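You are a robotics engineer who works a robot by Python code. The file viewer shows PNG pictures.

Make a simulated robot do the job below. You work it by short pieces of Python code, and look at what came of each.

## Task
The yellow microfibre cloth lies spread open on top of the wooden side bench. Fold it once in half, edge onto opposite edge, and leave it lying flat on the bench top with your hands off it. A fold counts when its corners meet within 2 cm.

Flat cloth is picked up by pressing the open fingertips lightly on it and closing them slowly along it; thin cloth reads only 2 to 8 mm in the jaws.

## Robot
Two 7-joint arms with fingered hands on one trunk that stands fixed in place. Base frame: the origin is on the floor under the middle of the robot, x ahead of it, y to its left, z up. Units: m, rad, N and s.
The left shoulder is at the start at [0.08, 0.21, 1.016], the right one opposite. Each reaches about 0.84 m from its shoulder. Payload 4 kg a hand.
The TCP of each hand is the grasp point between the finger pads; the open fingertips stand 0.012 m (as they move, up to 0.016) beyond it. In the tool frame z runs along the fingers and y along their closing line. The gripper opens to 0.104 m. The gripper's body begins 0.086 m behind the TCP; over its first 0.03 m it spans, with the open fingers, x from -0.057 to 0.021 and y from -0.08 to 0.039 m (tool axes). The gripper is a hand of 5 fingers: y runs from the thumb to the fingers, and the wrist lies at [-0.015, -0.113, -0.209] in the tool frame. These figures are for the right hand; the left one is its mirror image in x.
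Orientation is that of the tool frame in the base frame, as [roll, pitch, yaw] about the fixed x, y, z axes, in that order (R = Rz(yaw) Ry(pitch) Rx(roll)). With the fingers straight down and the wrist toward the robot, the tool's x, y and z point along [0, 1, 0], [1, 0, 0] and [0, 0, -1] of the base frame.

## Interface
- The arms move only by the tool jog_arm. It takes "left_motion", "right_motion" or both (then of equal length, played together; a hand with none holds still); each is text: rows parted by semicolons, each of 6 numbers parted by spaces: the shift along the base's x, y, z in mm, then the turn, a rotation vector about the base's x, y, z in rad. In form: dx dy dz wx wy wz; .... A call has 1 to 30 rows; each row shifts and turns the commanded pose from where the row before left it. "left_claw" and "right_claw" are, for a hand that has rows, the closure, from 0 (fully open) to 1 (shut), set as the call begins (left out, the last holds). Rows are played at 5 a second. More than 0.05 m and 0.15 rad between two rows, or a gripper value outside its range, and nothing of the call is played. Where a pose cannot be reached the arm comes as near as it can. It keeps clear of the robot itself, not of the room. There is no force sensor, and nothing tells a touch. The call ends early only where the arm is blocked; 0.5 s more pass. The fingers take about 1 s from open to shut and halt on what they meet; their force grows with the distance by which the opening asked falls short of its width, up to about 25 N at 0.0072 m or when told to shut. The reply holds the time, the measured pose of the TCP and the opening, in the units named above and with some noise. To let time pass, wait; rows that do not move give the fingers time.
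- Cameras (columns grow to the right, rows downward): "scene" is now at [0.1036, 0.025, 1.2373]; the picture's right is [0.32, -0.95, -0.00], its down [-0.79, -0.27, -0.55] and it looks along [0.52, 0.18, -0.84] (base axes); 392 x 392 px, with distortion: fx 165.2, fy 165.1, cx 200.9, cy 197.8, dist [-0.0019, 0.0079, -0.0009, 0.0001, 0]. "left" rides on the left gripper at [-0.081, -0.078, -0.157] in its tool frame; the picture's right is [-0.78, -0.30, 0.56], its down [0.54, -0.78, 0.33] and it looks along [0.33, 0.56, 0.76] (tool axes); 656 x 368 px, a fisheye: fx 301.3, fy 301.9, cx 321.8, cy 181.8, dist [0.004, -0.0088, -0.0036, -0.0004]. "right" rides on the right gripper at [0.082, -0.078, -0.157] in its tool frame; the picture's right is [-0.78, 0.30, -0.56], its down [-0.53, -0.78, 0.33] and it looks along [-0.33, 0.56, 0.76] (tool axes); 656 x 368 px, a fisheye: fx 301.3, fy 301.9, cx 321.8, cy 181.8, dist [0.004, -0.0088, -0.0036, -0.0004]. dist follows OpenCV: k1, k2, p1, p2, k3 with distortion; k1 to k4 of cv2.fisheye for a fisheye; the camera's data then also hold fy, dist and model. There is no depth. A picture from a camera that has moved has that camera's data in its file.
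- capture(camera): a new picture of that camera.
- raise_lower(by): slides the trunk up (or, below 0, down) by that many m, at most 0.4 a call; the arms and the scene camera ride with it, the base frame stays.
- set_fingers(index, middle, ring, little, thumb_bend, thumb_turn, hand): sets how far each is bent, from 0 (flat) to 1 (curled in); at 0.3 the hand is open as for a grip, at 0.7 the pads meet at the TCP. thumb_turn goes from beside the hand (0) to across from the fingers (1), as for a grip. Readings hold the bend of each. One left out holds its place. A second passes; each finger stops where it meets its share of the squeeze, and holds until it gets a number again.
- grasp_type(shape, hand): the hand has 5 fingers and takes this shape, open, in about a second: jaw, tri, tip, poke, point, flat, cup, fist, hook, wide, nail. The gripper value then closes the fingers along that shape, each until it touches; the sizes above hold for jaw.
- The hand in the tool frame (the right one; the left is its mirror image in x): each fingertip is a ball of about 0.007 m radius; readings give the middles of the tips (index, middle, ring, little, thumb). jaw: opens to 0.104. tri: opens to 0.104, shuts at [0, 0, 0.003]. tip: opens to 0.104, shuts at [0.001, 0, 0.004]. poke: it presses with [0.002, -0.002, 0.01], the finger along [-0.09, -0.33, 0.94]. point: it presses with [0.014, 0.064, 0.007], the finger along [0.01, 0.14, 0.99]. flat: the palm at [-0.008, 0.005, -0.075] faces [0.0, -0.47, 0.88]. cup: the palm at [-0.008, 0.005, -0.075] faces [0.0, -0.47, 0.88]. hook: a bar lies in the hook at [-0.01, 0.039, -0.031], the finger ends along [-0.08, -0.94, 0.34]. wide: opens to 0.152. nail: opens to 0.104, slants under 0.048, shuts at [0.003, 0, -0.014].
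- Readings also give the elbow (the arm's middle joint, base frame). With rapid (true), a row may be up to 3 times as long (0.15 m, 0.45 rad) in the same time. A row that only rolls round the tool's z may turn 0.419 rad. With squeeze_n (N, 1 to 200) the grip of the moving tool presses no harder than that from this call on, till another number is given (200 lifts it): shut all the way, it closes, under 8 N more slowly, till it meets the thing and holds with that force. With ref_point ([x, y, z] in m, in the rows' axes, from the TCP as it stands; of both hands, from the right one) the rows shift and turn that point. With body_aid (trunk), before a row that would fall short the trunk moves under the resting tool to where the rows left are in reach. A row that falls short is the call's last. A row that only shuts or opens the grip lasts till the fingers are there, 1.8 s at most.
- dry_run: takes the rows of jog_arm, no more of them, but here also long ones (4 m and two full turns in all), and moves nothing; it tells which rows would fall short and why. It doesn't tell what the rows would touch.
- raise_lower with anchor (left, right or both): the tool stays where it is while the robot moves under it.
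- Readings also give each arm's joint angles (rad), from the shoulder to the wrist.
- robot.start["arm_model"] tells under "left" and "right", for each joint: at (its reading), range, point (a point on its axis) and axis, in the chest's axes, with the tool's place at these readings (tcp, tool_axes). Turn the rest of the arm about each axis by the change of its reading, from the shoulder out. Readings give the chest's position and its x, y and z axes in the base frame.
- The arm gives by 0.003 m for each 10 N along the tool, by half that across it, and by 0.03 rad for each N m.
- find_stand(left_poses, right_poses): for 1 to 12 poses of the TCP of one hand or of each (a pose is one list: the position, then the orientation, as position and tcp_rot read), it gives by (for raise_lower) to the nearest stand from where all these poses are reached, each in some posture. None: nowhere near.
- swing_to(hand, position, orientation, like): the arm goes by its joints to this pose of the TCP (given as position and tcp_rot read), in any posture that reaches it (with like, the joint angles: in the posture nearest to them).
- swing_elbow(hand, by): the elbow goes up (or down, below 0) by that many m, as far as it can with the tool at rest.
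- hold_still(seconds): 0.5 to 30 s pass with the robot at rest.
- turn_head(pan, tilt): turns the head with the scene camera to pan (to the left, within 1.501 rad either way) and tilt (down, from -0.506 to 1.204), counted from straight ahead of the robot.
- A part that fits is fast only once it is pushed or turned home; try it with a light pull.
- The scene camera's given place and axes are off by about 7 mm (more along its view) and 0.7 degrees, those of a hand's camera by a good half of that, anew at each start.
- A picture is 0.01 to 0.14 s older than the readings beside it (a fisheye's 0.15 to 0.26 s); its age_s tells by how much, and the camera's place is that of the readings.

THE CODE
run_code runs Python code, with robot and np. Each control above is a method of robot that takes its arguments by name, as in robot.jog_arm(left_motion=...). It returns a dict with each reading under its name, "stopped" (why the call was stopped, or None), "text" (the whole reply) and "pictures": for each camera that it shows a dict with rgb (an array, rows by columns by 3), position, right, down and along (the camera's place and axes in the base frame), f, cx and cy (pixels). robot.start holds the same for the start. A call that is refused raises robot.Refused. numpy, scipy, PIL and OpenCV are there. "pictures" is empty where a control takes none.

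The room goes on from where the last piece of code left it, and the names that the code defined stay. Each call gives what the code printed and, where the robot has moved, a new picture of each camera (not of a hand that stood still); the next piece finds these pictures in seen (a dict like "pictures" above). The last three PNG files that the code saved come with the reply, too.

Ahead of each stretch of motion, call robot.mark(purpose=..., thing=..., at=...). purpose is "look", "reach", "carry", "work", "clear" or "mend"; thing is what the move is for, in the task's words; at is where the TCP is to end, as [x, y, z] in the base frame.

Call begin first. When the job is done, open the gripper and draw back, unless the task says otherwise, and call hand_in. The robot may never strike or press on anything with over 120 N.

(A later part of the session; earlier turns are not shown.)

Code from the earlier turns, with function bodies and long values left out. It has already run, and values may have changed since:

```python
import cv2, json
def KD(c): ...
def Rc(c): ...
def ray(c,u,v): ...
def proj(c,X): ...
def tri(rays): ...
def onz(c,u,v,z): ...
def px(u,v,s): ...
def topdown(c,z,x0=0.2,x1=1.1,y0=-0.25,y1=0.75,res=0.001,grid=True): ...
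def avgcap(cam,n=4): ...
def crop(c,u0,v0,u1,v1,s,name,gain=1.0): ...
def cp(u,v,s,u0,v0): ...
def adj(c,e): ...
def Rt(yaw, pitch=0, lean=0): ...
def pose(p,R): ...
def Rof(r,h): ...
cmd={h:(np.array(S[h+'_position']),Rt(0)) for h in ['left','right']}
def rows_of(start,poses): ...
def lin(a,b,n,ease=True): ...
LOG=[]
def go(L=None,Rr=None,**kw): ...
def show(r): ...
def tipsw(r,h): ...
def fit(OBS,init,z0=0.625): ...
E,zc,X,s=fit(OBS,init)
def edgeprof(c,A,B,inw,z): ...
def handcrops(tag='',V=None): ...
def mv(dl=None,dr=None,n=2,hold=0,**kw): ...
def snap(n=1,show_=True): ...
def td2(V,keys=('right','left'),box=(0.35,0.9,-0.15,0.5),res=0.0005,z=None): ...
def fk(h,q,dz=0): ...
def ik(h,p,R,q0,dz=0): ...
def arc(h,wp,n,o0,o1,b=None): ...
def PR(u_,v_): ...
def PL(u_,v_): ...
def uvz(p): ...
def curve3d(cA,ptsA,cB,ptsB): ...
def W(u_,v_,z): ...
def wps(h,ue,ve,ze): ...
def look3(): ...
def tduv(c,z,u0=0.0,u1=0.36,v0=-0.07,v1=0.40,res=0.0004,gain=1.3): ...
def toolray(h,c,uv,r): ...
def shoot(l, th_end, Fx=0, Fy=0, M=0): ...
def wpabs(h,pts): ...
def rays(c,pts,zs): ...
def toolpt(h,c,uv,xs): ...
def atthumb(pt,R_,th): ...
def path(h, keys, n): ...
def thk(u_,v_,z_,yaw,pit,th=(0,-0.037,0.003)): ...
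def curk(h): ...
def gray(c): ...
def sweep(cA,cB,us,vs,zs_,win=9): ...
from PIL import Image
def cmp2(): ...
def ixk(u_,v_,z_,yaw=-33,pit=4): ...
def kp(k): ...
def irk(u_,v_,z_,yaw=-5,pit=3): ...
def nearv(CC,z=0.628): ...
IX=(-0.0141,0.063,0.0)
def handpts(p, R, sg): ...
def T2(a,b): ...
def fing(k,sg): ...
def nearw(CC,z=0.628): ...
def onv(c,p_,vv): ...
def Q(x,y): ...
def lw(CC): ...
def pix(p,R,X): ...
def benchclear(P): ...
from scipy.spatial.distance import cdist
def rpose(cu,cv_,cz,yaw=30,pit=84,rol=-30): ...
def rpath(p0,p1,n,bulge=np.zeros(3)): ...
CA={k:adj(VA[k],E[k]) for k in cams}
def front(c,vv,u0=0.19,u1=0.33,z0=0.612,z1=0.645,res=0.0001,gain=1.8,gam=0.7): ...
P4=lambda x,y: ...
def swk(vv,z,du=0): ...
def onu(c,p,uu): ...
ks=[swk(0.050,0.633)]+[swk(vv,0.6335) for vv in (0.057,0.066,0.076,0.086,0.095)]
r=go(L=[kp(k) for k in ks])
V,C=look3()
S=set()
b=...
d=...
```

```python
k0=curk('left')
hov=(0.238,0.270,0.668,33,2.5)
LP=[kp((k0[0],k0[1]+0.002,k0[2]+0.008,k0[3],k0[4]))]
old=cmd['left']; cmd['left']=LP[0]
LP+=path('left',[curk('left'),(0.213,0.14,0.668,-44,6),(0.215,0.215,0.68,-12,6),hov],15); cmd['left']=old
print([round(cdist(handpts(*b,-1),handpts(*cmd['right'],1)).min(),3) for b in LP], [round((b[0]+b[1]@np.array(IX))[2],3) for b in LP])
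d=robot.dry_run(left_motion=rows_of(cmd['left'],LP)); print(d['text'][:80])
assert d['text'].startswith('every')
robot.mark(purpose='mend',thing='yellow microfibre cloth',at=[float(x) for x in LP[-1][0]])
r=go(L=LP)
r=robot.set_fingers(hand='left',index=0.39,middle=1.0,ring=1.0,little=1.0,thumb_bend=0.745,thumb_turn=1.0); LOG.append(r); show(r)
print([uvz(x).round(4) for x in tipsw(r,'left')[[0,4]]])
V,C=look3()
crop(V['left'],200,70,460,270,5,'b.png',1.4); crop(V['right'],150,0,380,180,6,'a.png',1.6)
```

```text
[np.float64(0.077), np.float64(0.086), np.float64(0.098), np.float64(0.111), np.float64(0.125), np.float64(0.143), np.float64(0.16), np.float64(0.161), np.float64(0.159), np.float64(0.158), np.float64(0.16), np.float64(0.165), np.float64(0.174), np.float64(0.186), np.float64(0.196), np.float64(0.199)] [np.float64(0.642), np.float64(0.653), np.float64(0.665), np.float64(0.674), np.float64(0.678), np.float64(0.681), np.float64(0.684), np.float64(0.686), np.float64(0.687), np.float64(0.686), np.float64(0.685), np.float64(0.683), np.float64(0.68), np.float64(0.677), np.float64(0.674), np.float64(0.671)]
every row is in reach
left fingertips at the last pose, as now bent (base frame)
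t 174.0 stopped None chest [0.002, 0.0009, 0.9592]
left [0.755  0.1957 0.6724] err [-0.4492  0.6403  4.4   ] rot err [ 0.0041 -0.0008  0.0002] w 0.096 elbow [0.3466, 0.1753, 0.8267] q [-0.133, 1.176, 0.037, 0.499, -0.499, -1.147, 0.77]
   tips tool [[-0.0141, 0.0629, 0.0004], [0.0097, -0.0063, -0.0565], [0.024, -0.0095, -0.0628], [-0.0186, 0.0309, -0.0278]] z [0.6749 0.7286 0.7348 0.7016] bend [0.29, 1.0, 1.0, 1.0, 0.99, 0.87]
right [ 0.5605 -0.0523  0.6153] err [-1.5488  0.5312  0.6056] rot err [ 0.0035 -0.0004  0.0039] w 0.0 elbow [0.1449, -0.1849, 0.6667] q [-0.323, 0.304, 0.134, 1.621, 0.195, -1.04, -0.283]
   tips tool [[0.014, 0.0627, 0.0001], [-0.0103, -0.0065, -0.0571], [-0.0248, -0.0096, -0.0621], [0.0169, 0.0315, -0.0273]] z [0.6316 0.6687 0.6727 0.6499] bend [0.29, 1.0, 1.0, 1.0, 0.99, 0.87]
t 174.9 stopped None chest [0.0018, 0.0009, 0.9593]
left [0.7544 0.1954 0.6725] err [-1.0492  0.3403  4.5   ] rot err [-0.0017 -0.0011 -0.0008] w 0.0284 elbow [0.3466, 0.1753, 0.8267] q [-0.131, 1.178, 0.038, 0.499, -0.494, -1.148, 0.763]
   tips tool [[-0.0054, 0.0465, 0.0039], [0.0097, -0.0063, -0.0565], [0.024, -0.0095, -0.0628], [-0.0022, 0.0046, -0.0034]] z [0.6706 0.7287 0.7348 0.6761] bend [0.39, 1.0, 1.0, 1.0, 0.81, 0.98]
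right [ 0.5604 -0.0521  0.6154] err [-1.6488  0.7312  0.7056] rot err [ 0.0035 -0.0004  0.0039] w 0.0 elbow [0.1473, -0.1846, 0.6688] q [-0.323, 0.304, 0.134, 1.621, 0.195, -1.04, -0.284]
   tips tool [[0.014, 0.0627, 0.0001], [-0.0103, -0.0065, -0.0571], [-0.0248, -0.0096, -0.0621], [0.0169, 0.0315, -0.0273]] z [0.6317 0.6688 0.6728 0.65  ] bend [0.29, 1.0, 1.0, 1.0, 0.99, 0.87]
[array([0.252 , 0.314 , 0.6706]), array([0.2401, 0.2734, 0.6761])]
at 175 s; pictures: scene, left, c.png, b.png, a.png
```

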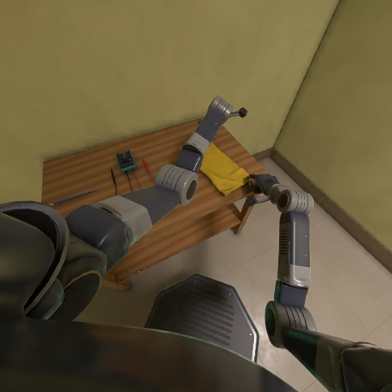

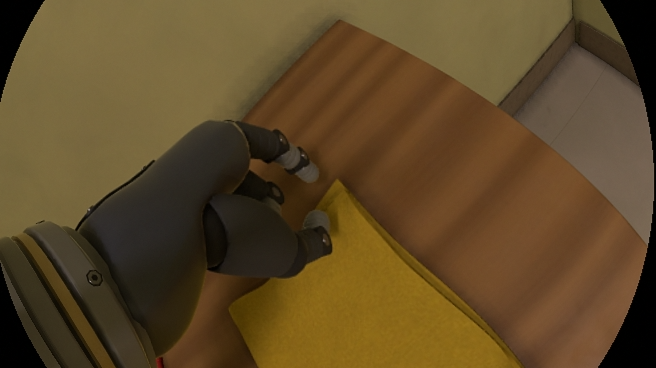

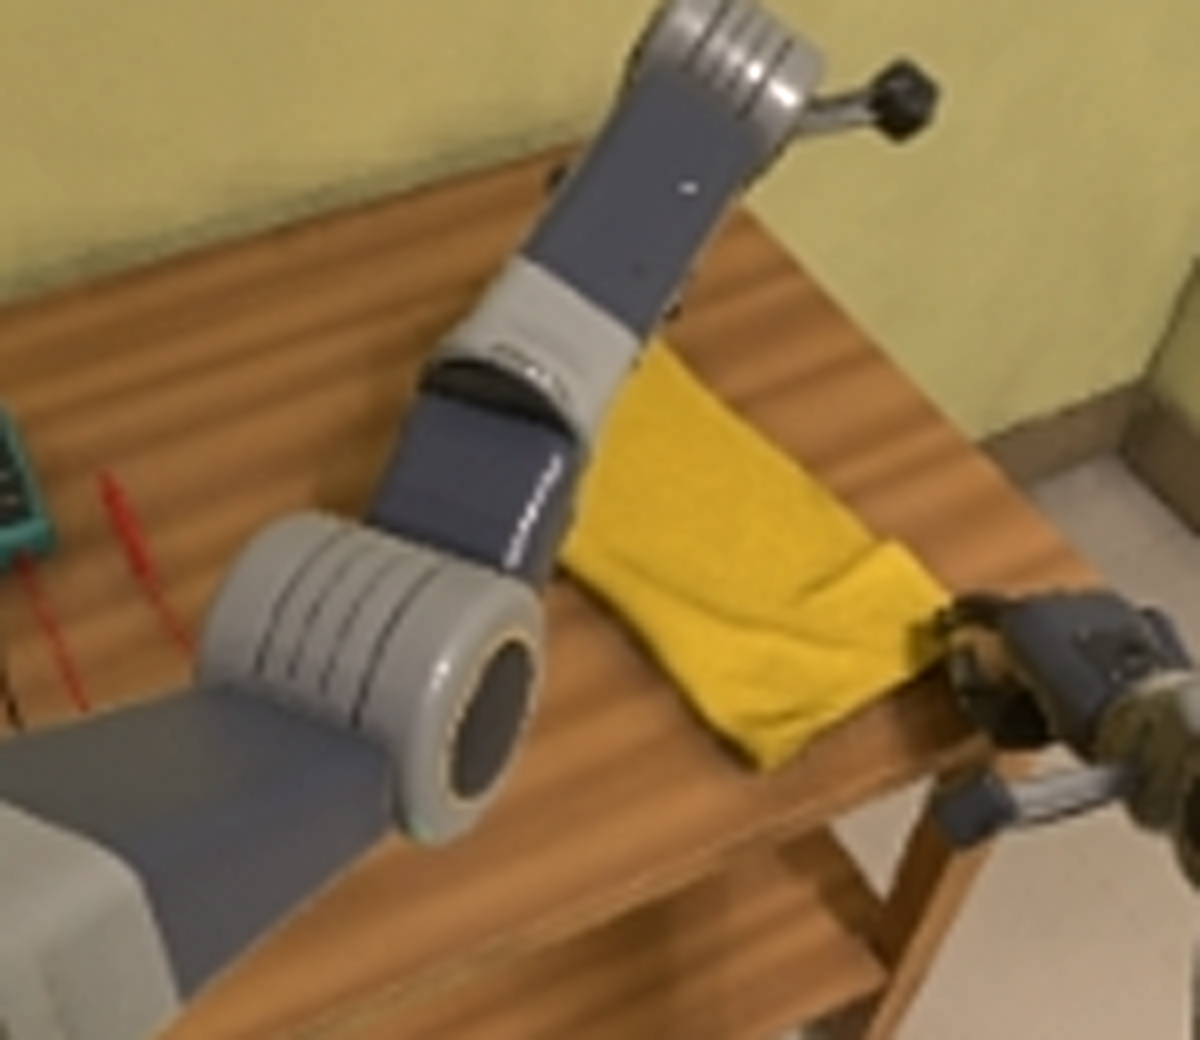

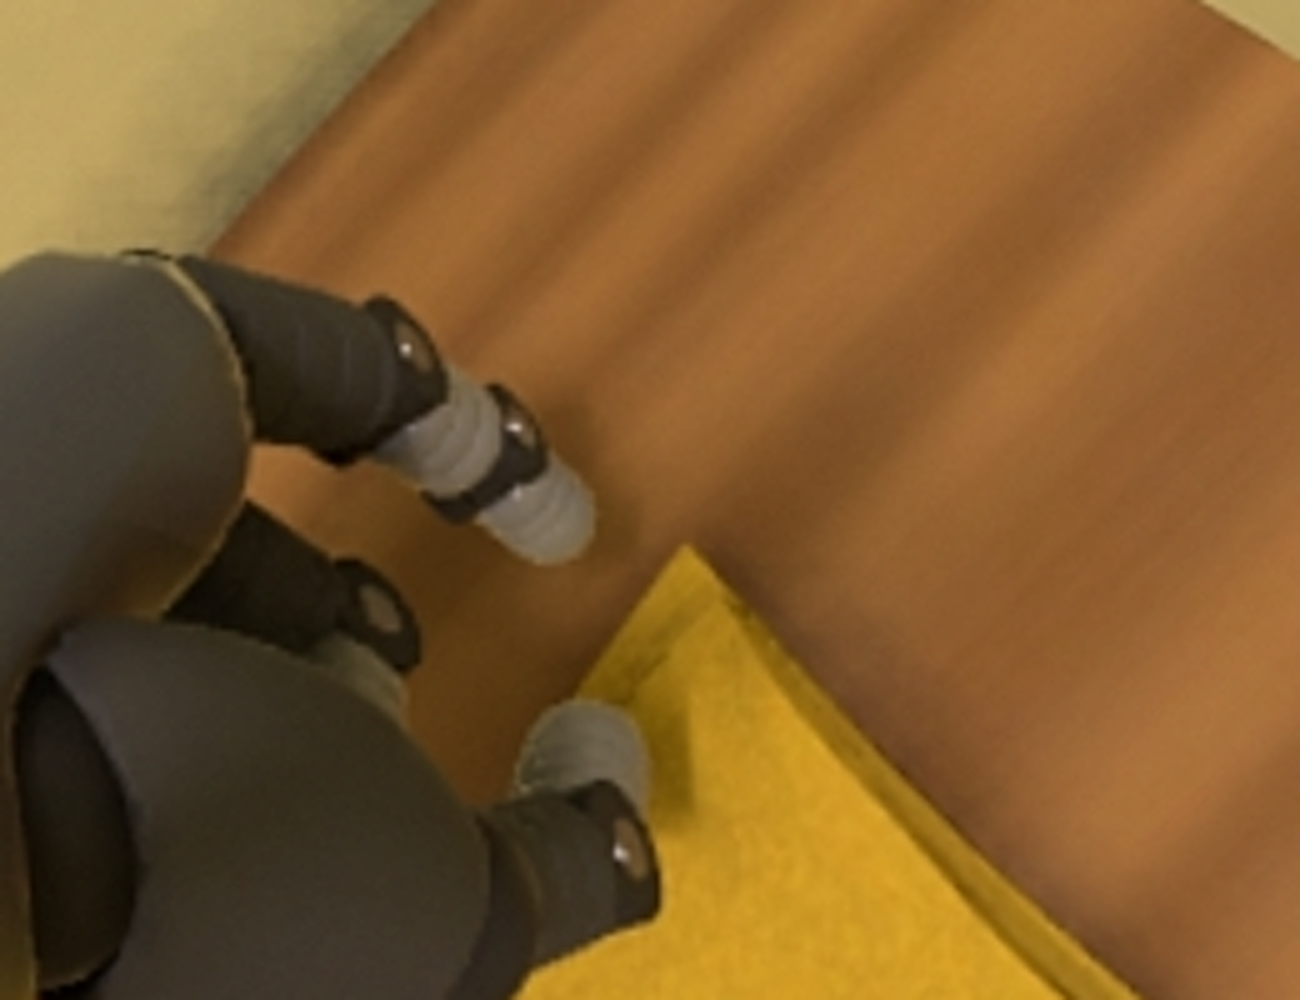

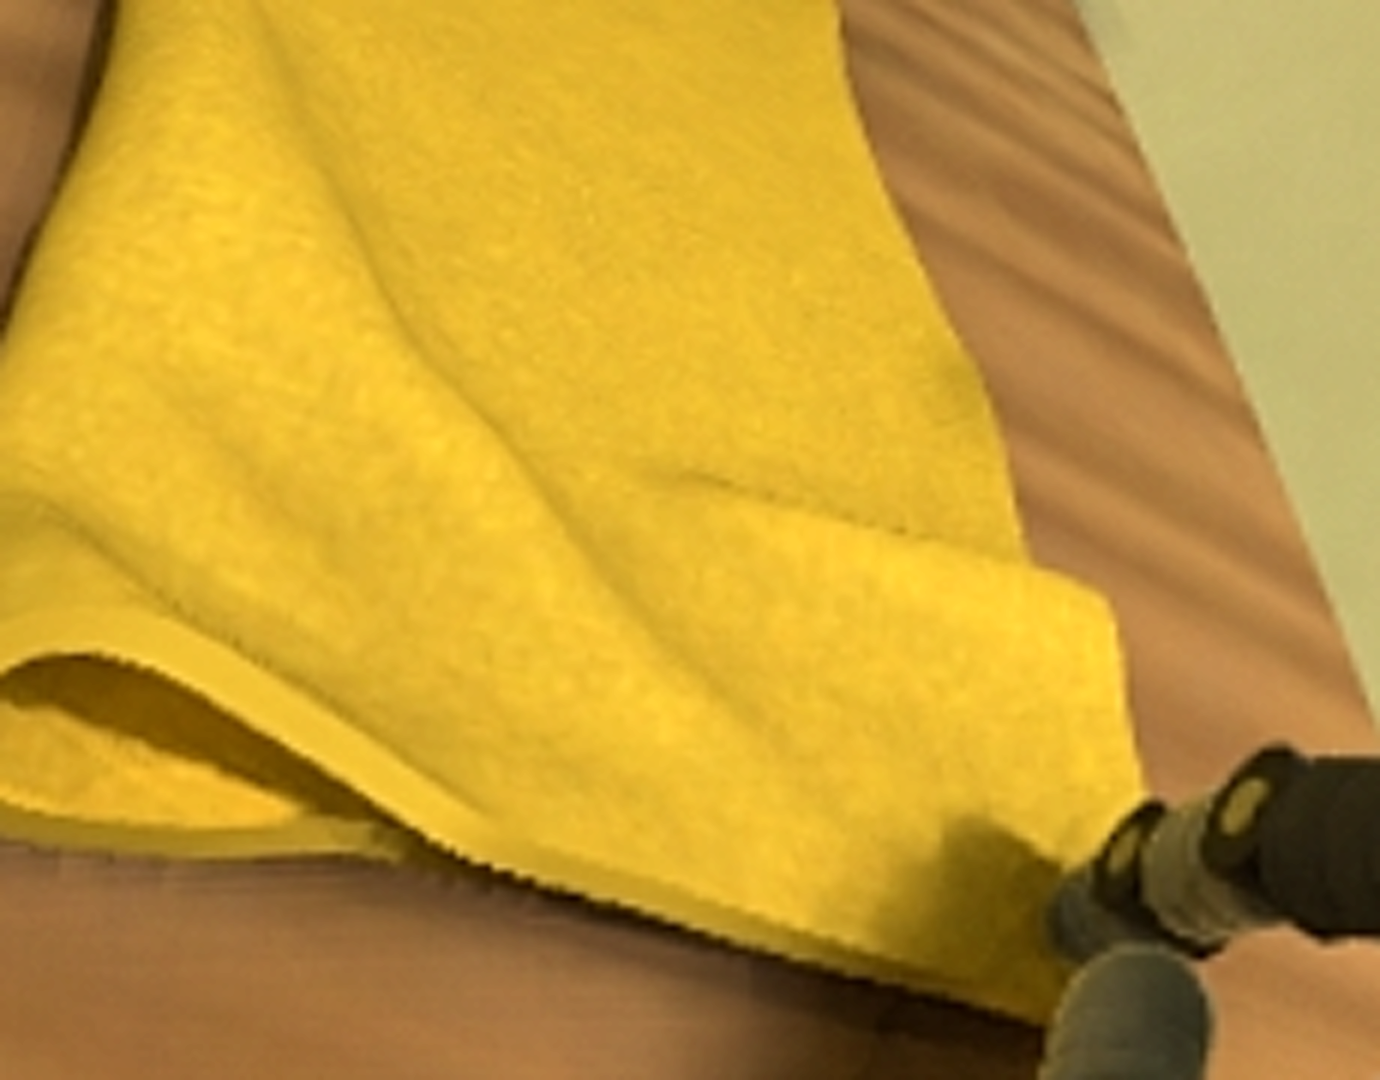

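```python
VH=avgcap('left',10); CH=adj(VH,E['left']); print(uvz(CH['position']))
im=cv2.resize(VH['rgb'][165:235,310:390].astype(np.float32),None,fx=15,fy=15,interpolation=cv2.INTER_CUBIC)
g=im[...,1]; lo,hi=np.percentile(g[500:900,400:700],[1,99.5]); print(lo,hi)
Image.fromarray(np.clip((g-lo+15)/(hi-lo+20)*255,0,255).astype(np.uint8)).save('a.png')
print(robot.capture(camera='left').keys())
```

```text
[0.2986 0.1666 0.8197]
65.71043968200684 106.9459991836548
dict_keys(['stopped', 'text', 'taken', 'pictures'])
at 175 s; pictures: a.png
```

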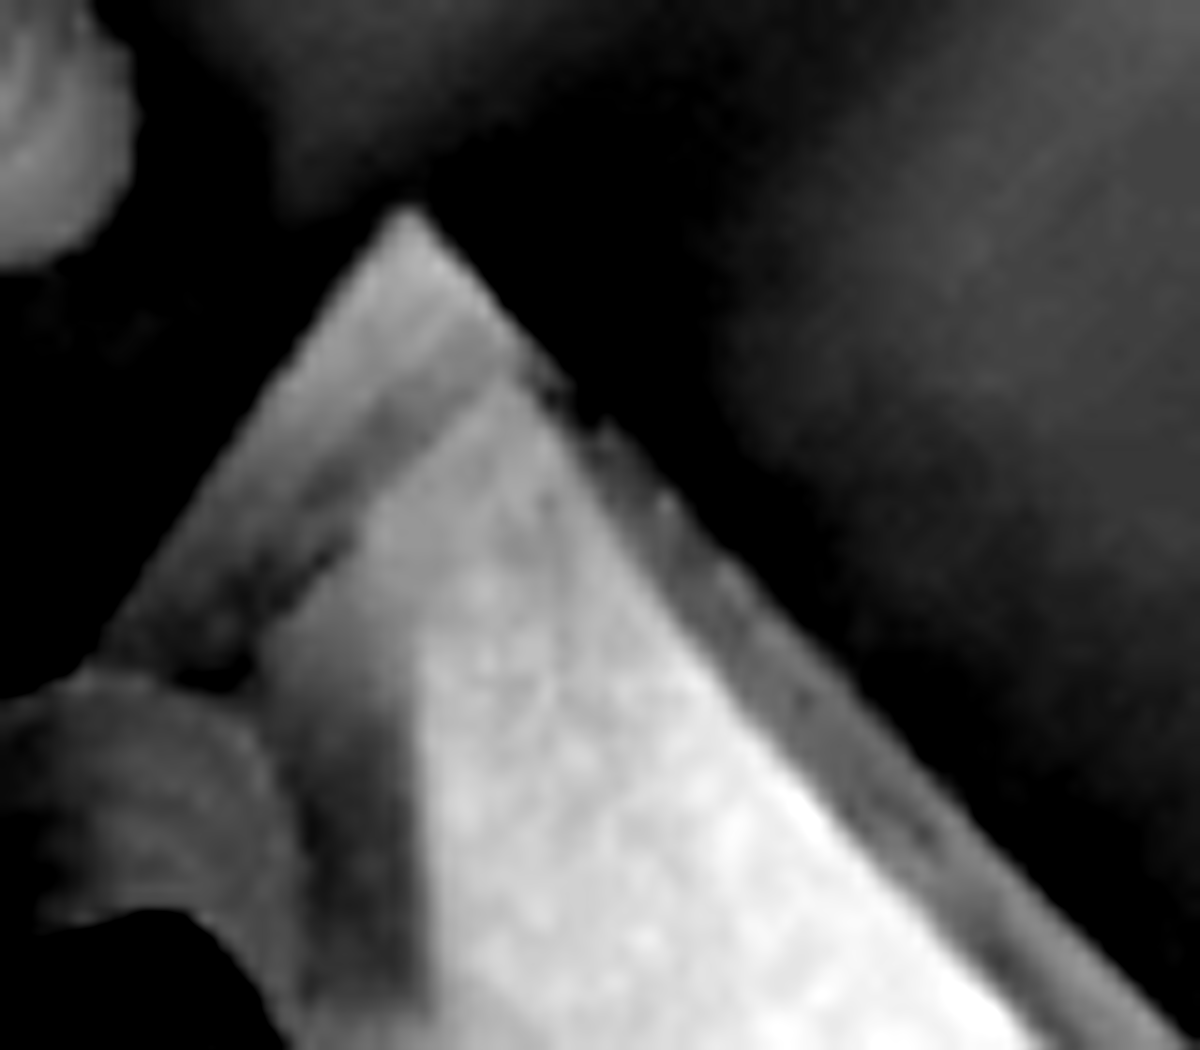

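```python
P15=lambda x,y:(310+(x+.5)/15-.5,165+(y+.5)/15-.5)
P18=lambda x,y:(345+(x+.5)/18-.5,130+(y+.5)/18-.5)
Xb,e=tri([ray(CH,*P15(408,192)),ray(CA['left'],*P18(238,490))]); print('bottom',uvz(Xb),e)
Xt,e=tri([ray(CH,*P15(507,368)),ray(CA['left'],*P18(478,280))]); print('top',uvz(Xt),e); print((uvz(Xt)-uvz(Xb))*1000,np.linalg.norm(Xt-Xb))
rays(CH,[P15(408,192),P15(507,368),P15(270,625)],[0.625,0.629,0.633])
print('ix tip px',proj(CH,tipsw(r,'left')[[0,4]]), 'seen',(200+550/5,70+517/5),(200+585/5,70+755/5))
```

```text
bottom [0.2579 0.3299 0.6241] [0.0005, 0.0005]
top [0.258  0.3108 0.6309] [0.0005, 0.0005]
[  0.1066 -19.115    6.7851] 0.020283774787219155
   [[0.258, 0.329, 0.625], [0.259, 0.325, 0.629], [0.26, 0.322, 0.633]]
   [[0.257, 0.315, 0.625], [0.258, 0.312, 0.629], [0.258, 0.309, 0.633]]
   [[0.237, 0.313, 0.625], [0.238, 0.31, 0.629], [0.24, 0.307, 0.633]]
ix tip px [[306.1441 171.7504]
 [313.3442 221.56  ]] seen (310.0, 173.4) (317.0, 221.0)
at 175 s; pictures: none, as the robot has not moved
```

```python
r=robot.set_fingers(hand='left',index=0.41,thumb_bend=0.69,thumb_turn=1.0); LOG.append(r)
T=np.array(r['left_fingertips']); print(T[[0,4]],r['left_bend'])
Rp=Rt(33,2.5)
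tgt=W(0.2495,0.3225,0.641)
err=np.array(r['left_position'])-cmd['left'][0]; print(err)
p=tgt-Rp@T[0]-np.array([0,0,0.003])
LP=rpath(cmd['left'],(p,Rp),4)
robot.mark(purpose='mend',thing='yellow microfibre cloth',at=[float(x) for x in p])
r=go(L=LP); print([uvz(x).round(4) for x in tipsw(r,'left')[[0,4]]])
V,C=look3()
crop(V['left'],250,120,400,270,8,'b.png',1.7)
```

```text
[[-0.0061  0.0452  0.0038]
 [-0.0002 -0.0095  0.0032]] [0.41, 1.0, 1.0, 1.0, 0.7, 1.0]
[-0.0009  0.0003  0.0044]
t 177.3 stopped None chest [0.002, 0.0009, 0.9593]
left [0.7616 0.2048 0.6431] err [2.2291 0.3176 3.2752] rot err [ 0.003   0.0008 -0.0028] w 0.0406 elbow [0.3468, 0.1806, 0.8265] q [-0.112, 1.178, 0.031, 0.405, -0.503, -1.058, 0.798]
   tips tool [[-0.0061, 0.0452, 0.0038], [0.0097, -0.0063, -0.0565], [0.024, -0.0095, -0.0628], [-0.0002, -0.0095, 0.0032]] z [0.6413 0.6993 0.7055 0.6395] bend [0.41, 1.0, 1.0, 1.0, 0.7, 1.0]
right [ 0.5605 -0.0523  0.6153] err [-1.5488  0.5312  0.6056] rot err [ 0.0035 -0.0004  0.0039] w 0.096 elbow [0.1473, -0.1846, 0.6688] q [-0.323, 0.305, 0.134, 1.62, 0.195, -1.04, -0.283]
   tips tool [[0.0146, 0.0632, 0.0004], [-0.0103, -0.0065, -0.0571], [-0.0248, -0.0096, -0.0621], [0.0169, 0.0315, -0.0273]] z [0.6314 0.6687 0.6727 0.6499] bend [0.29, 1.0, 1.0, 1.0, 0.99, 0.87]
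[array([0.251 , 0.3243, 0.6413]), array([0.2337, 0.2721, 0.6395])]
at 177 s; pictures: scene, right, left, a.png, c.png, b.png
```

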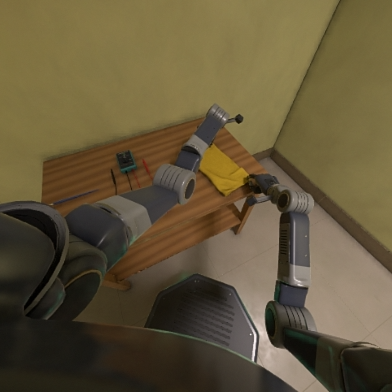

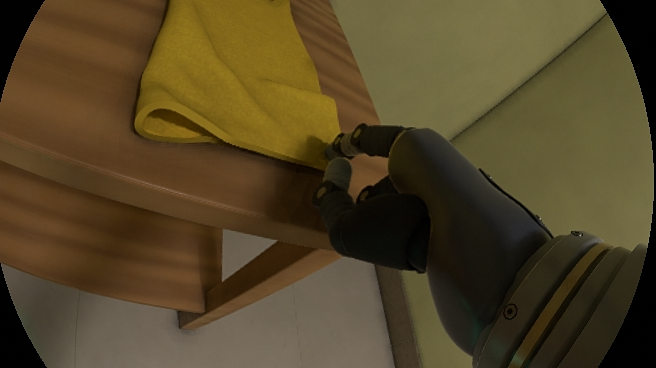

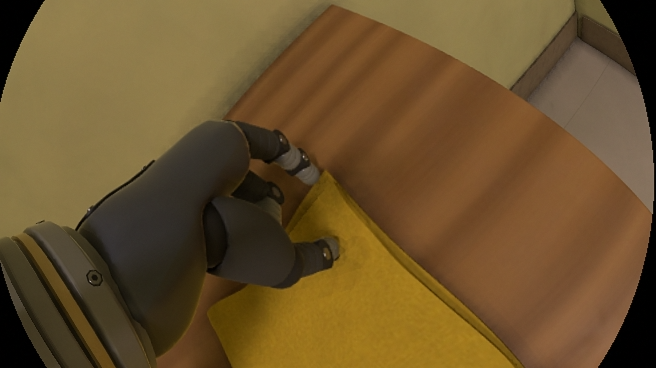

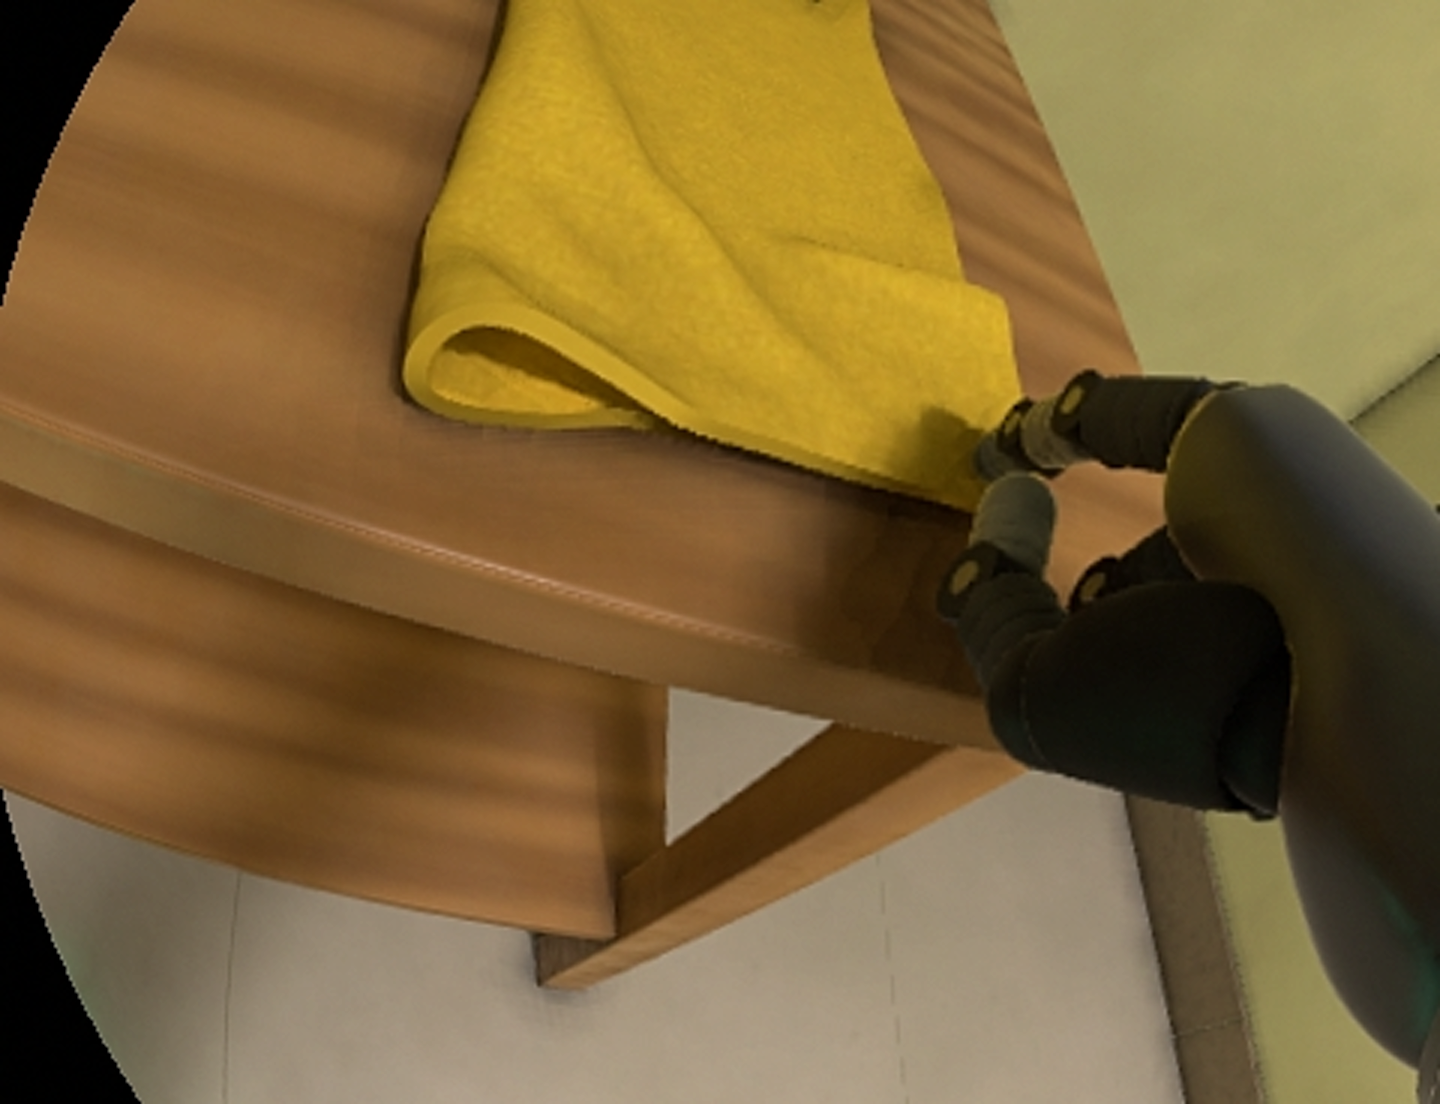

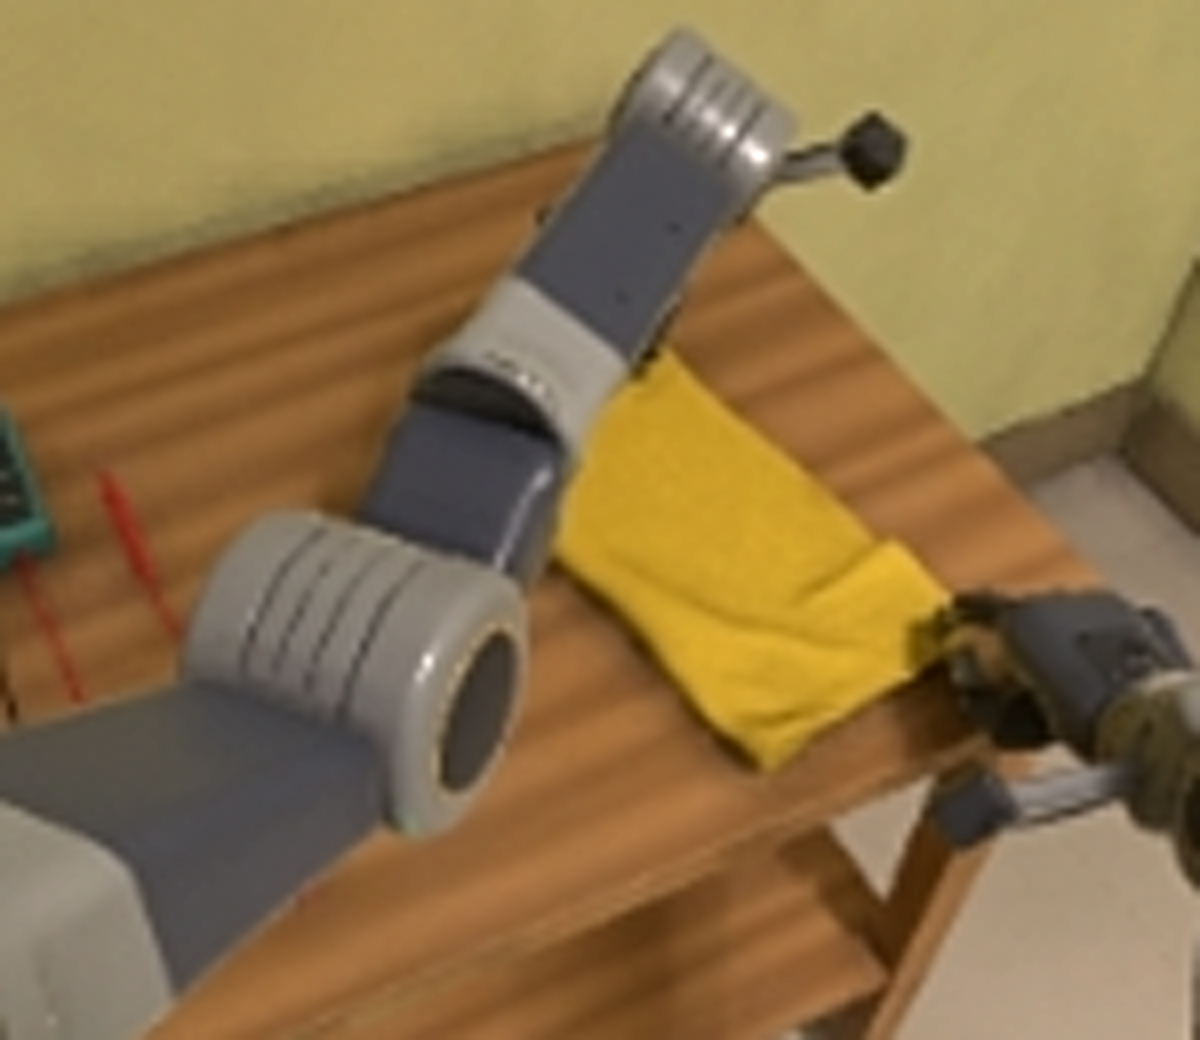

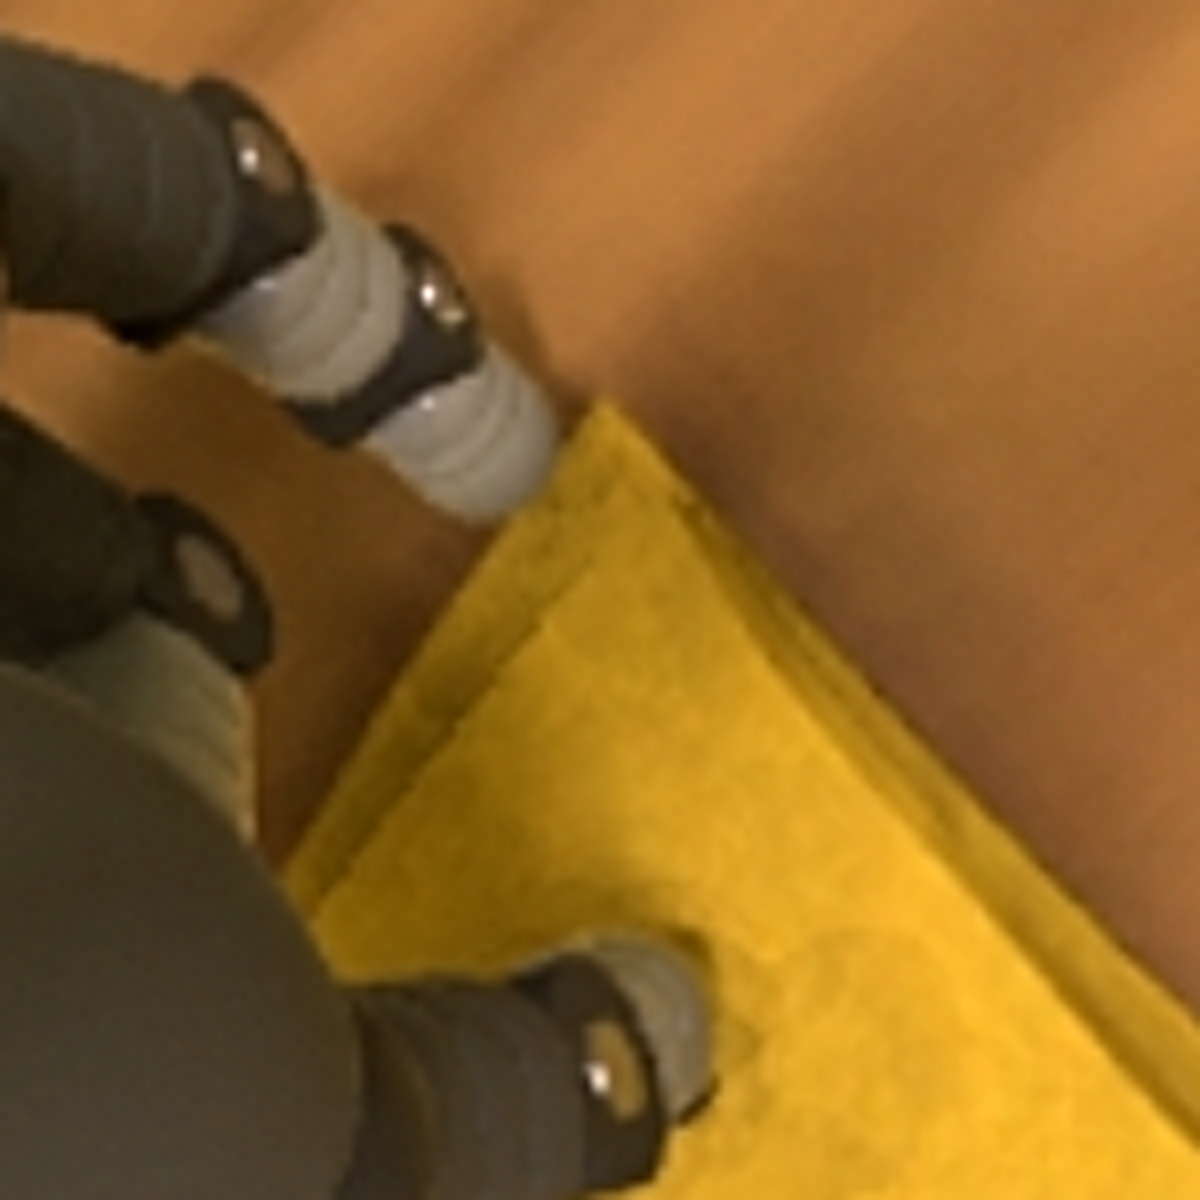

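```python
r=robot.set_fingers(hand='left',thumb_bend=0.735,thumb_turn=1.0); LOG.append(r)
T=np.array(r['left_fingertips']); print(T[[0,4]],r['left_bend']); print([uvz(x).round(4) for x in tipsw(r,'left')[[0,4]]])
```

```text
[[-0.0061  0.0452  0.0038]
 [-0.0006 -0.0023  0.0015]] [0.41, 1.0, 1.0, 1.0, 0.76, 1.0]
[array([0.2509, 0.324 , 0.6412]), array([0.2356, 0.2786, 0.6414])]
at 178 s; pictures: scene, right, left
```

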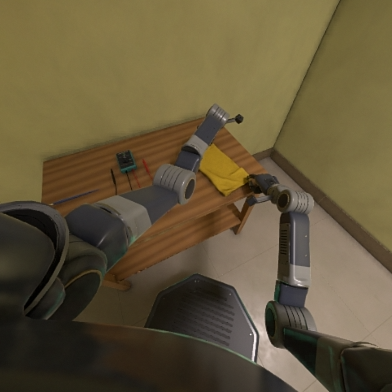

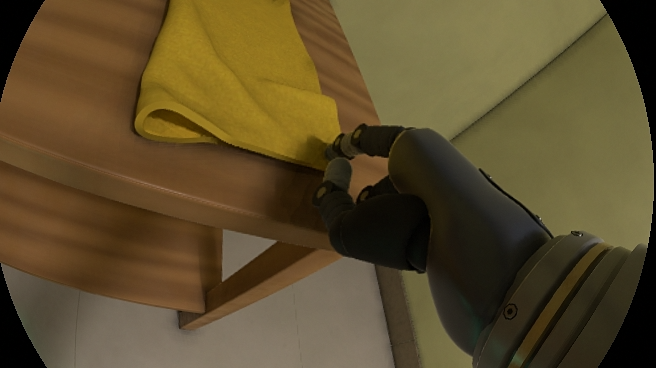

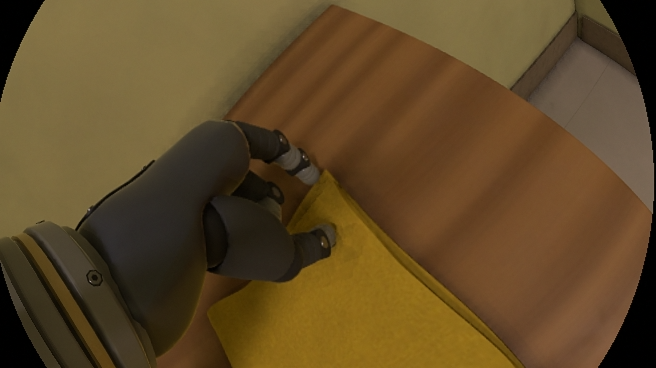

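```python
Rp=Rt(33,0.0)
err=np.array(r['left_position'])-cmd['left'][0]; print(err)
tgt=W(0.2505,0.3222,0.6340)
p=tgt-Rp@T[0]-err
LP=rpath(cmd['left'],(p,Rp),3)
d=robot.dry_run(left_motion=rows_of(cmd['left'],LP)); print(d['text'][:300])
if d['text'].startswith('every'):
    r=go(L=LP); print([uvz(x).round(4) for x in tipsw(r,'left')[[0,4]]])
    V,C=look3()
    crop(V['left'],250,120,400,270,8,'b.png',1.7)
```

```text
[0.002  0.0001 0.0032]
every row is in reach
left fingertips at the last pose, as now bent (base frame): [[0.799, 0.222, 0.633], [0.747, 0.208, 0.694], [0.737, 0.218, 0.7], [0.73, 0.229, 0.703], [0.757, 0.201, 0.636]]
t 179.1 stopped None chest [0.0019, 0.0009, 0.9593]
left [0.7596 0.2031 0.6369] err [ 1.6602 -0.4125  2.2752] rot err [ 0.0003  0.0033 -0.0018] w 0.0322 elbow [0.3542, 0.1794, 0.8404] q [-0.105, 1.23, 0.044, 0.304, -0.487, -1.044, 0.794]
   tips tool [[-0.0061, 0.0452, 0.0038], [0.0097, -0.0063, -0.0565], [0.024, -0.0095, -0.0628], [-0.0014, -0.0029, 0.0008]] z [0.633  0.6934 0.6998 0.6361] bend [0.41, 1.0, 1.0, 1.0, 0.76, 1.0]
right [ 0.5605 -0.0523  0.6153] err [-1.5488  0.5312  0.6056] rot err [ 0.0035 -0.0004  0.0039] w 0.0 elbow [0.1441, -0.1879, 0.6639] q [-0.323, 0.304, 0.134, 1.621, 0.195, -1.038, -0.283]
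   tips tool [[0.0146, 0.0632, 0.0004], [-0.0103, -0.0065, -0.0571], [-0.0248, -0.0096, -0.0621], [0.0169, 0.0315, -0.0273]] z [0.6314 0.6687 0.6727 0.6499] bend [0.29, 1.0, 1.0, 1.0, 0.99, 0.87]
[array([0.2507, 0.3215, 0.633 ]), array([0.236 , 0.2755, 0.6361])]
at 179 s; pictures: scene, left, a.png, c.png, b.png
```

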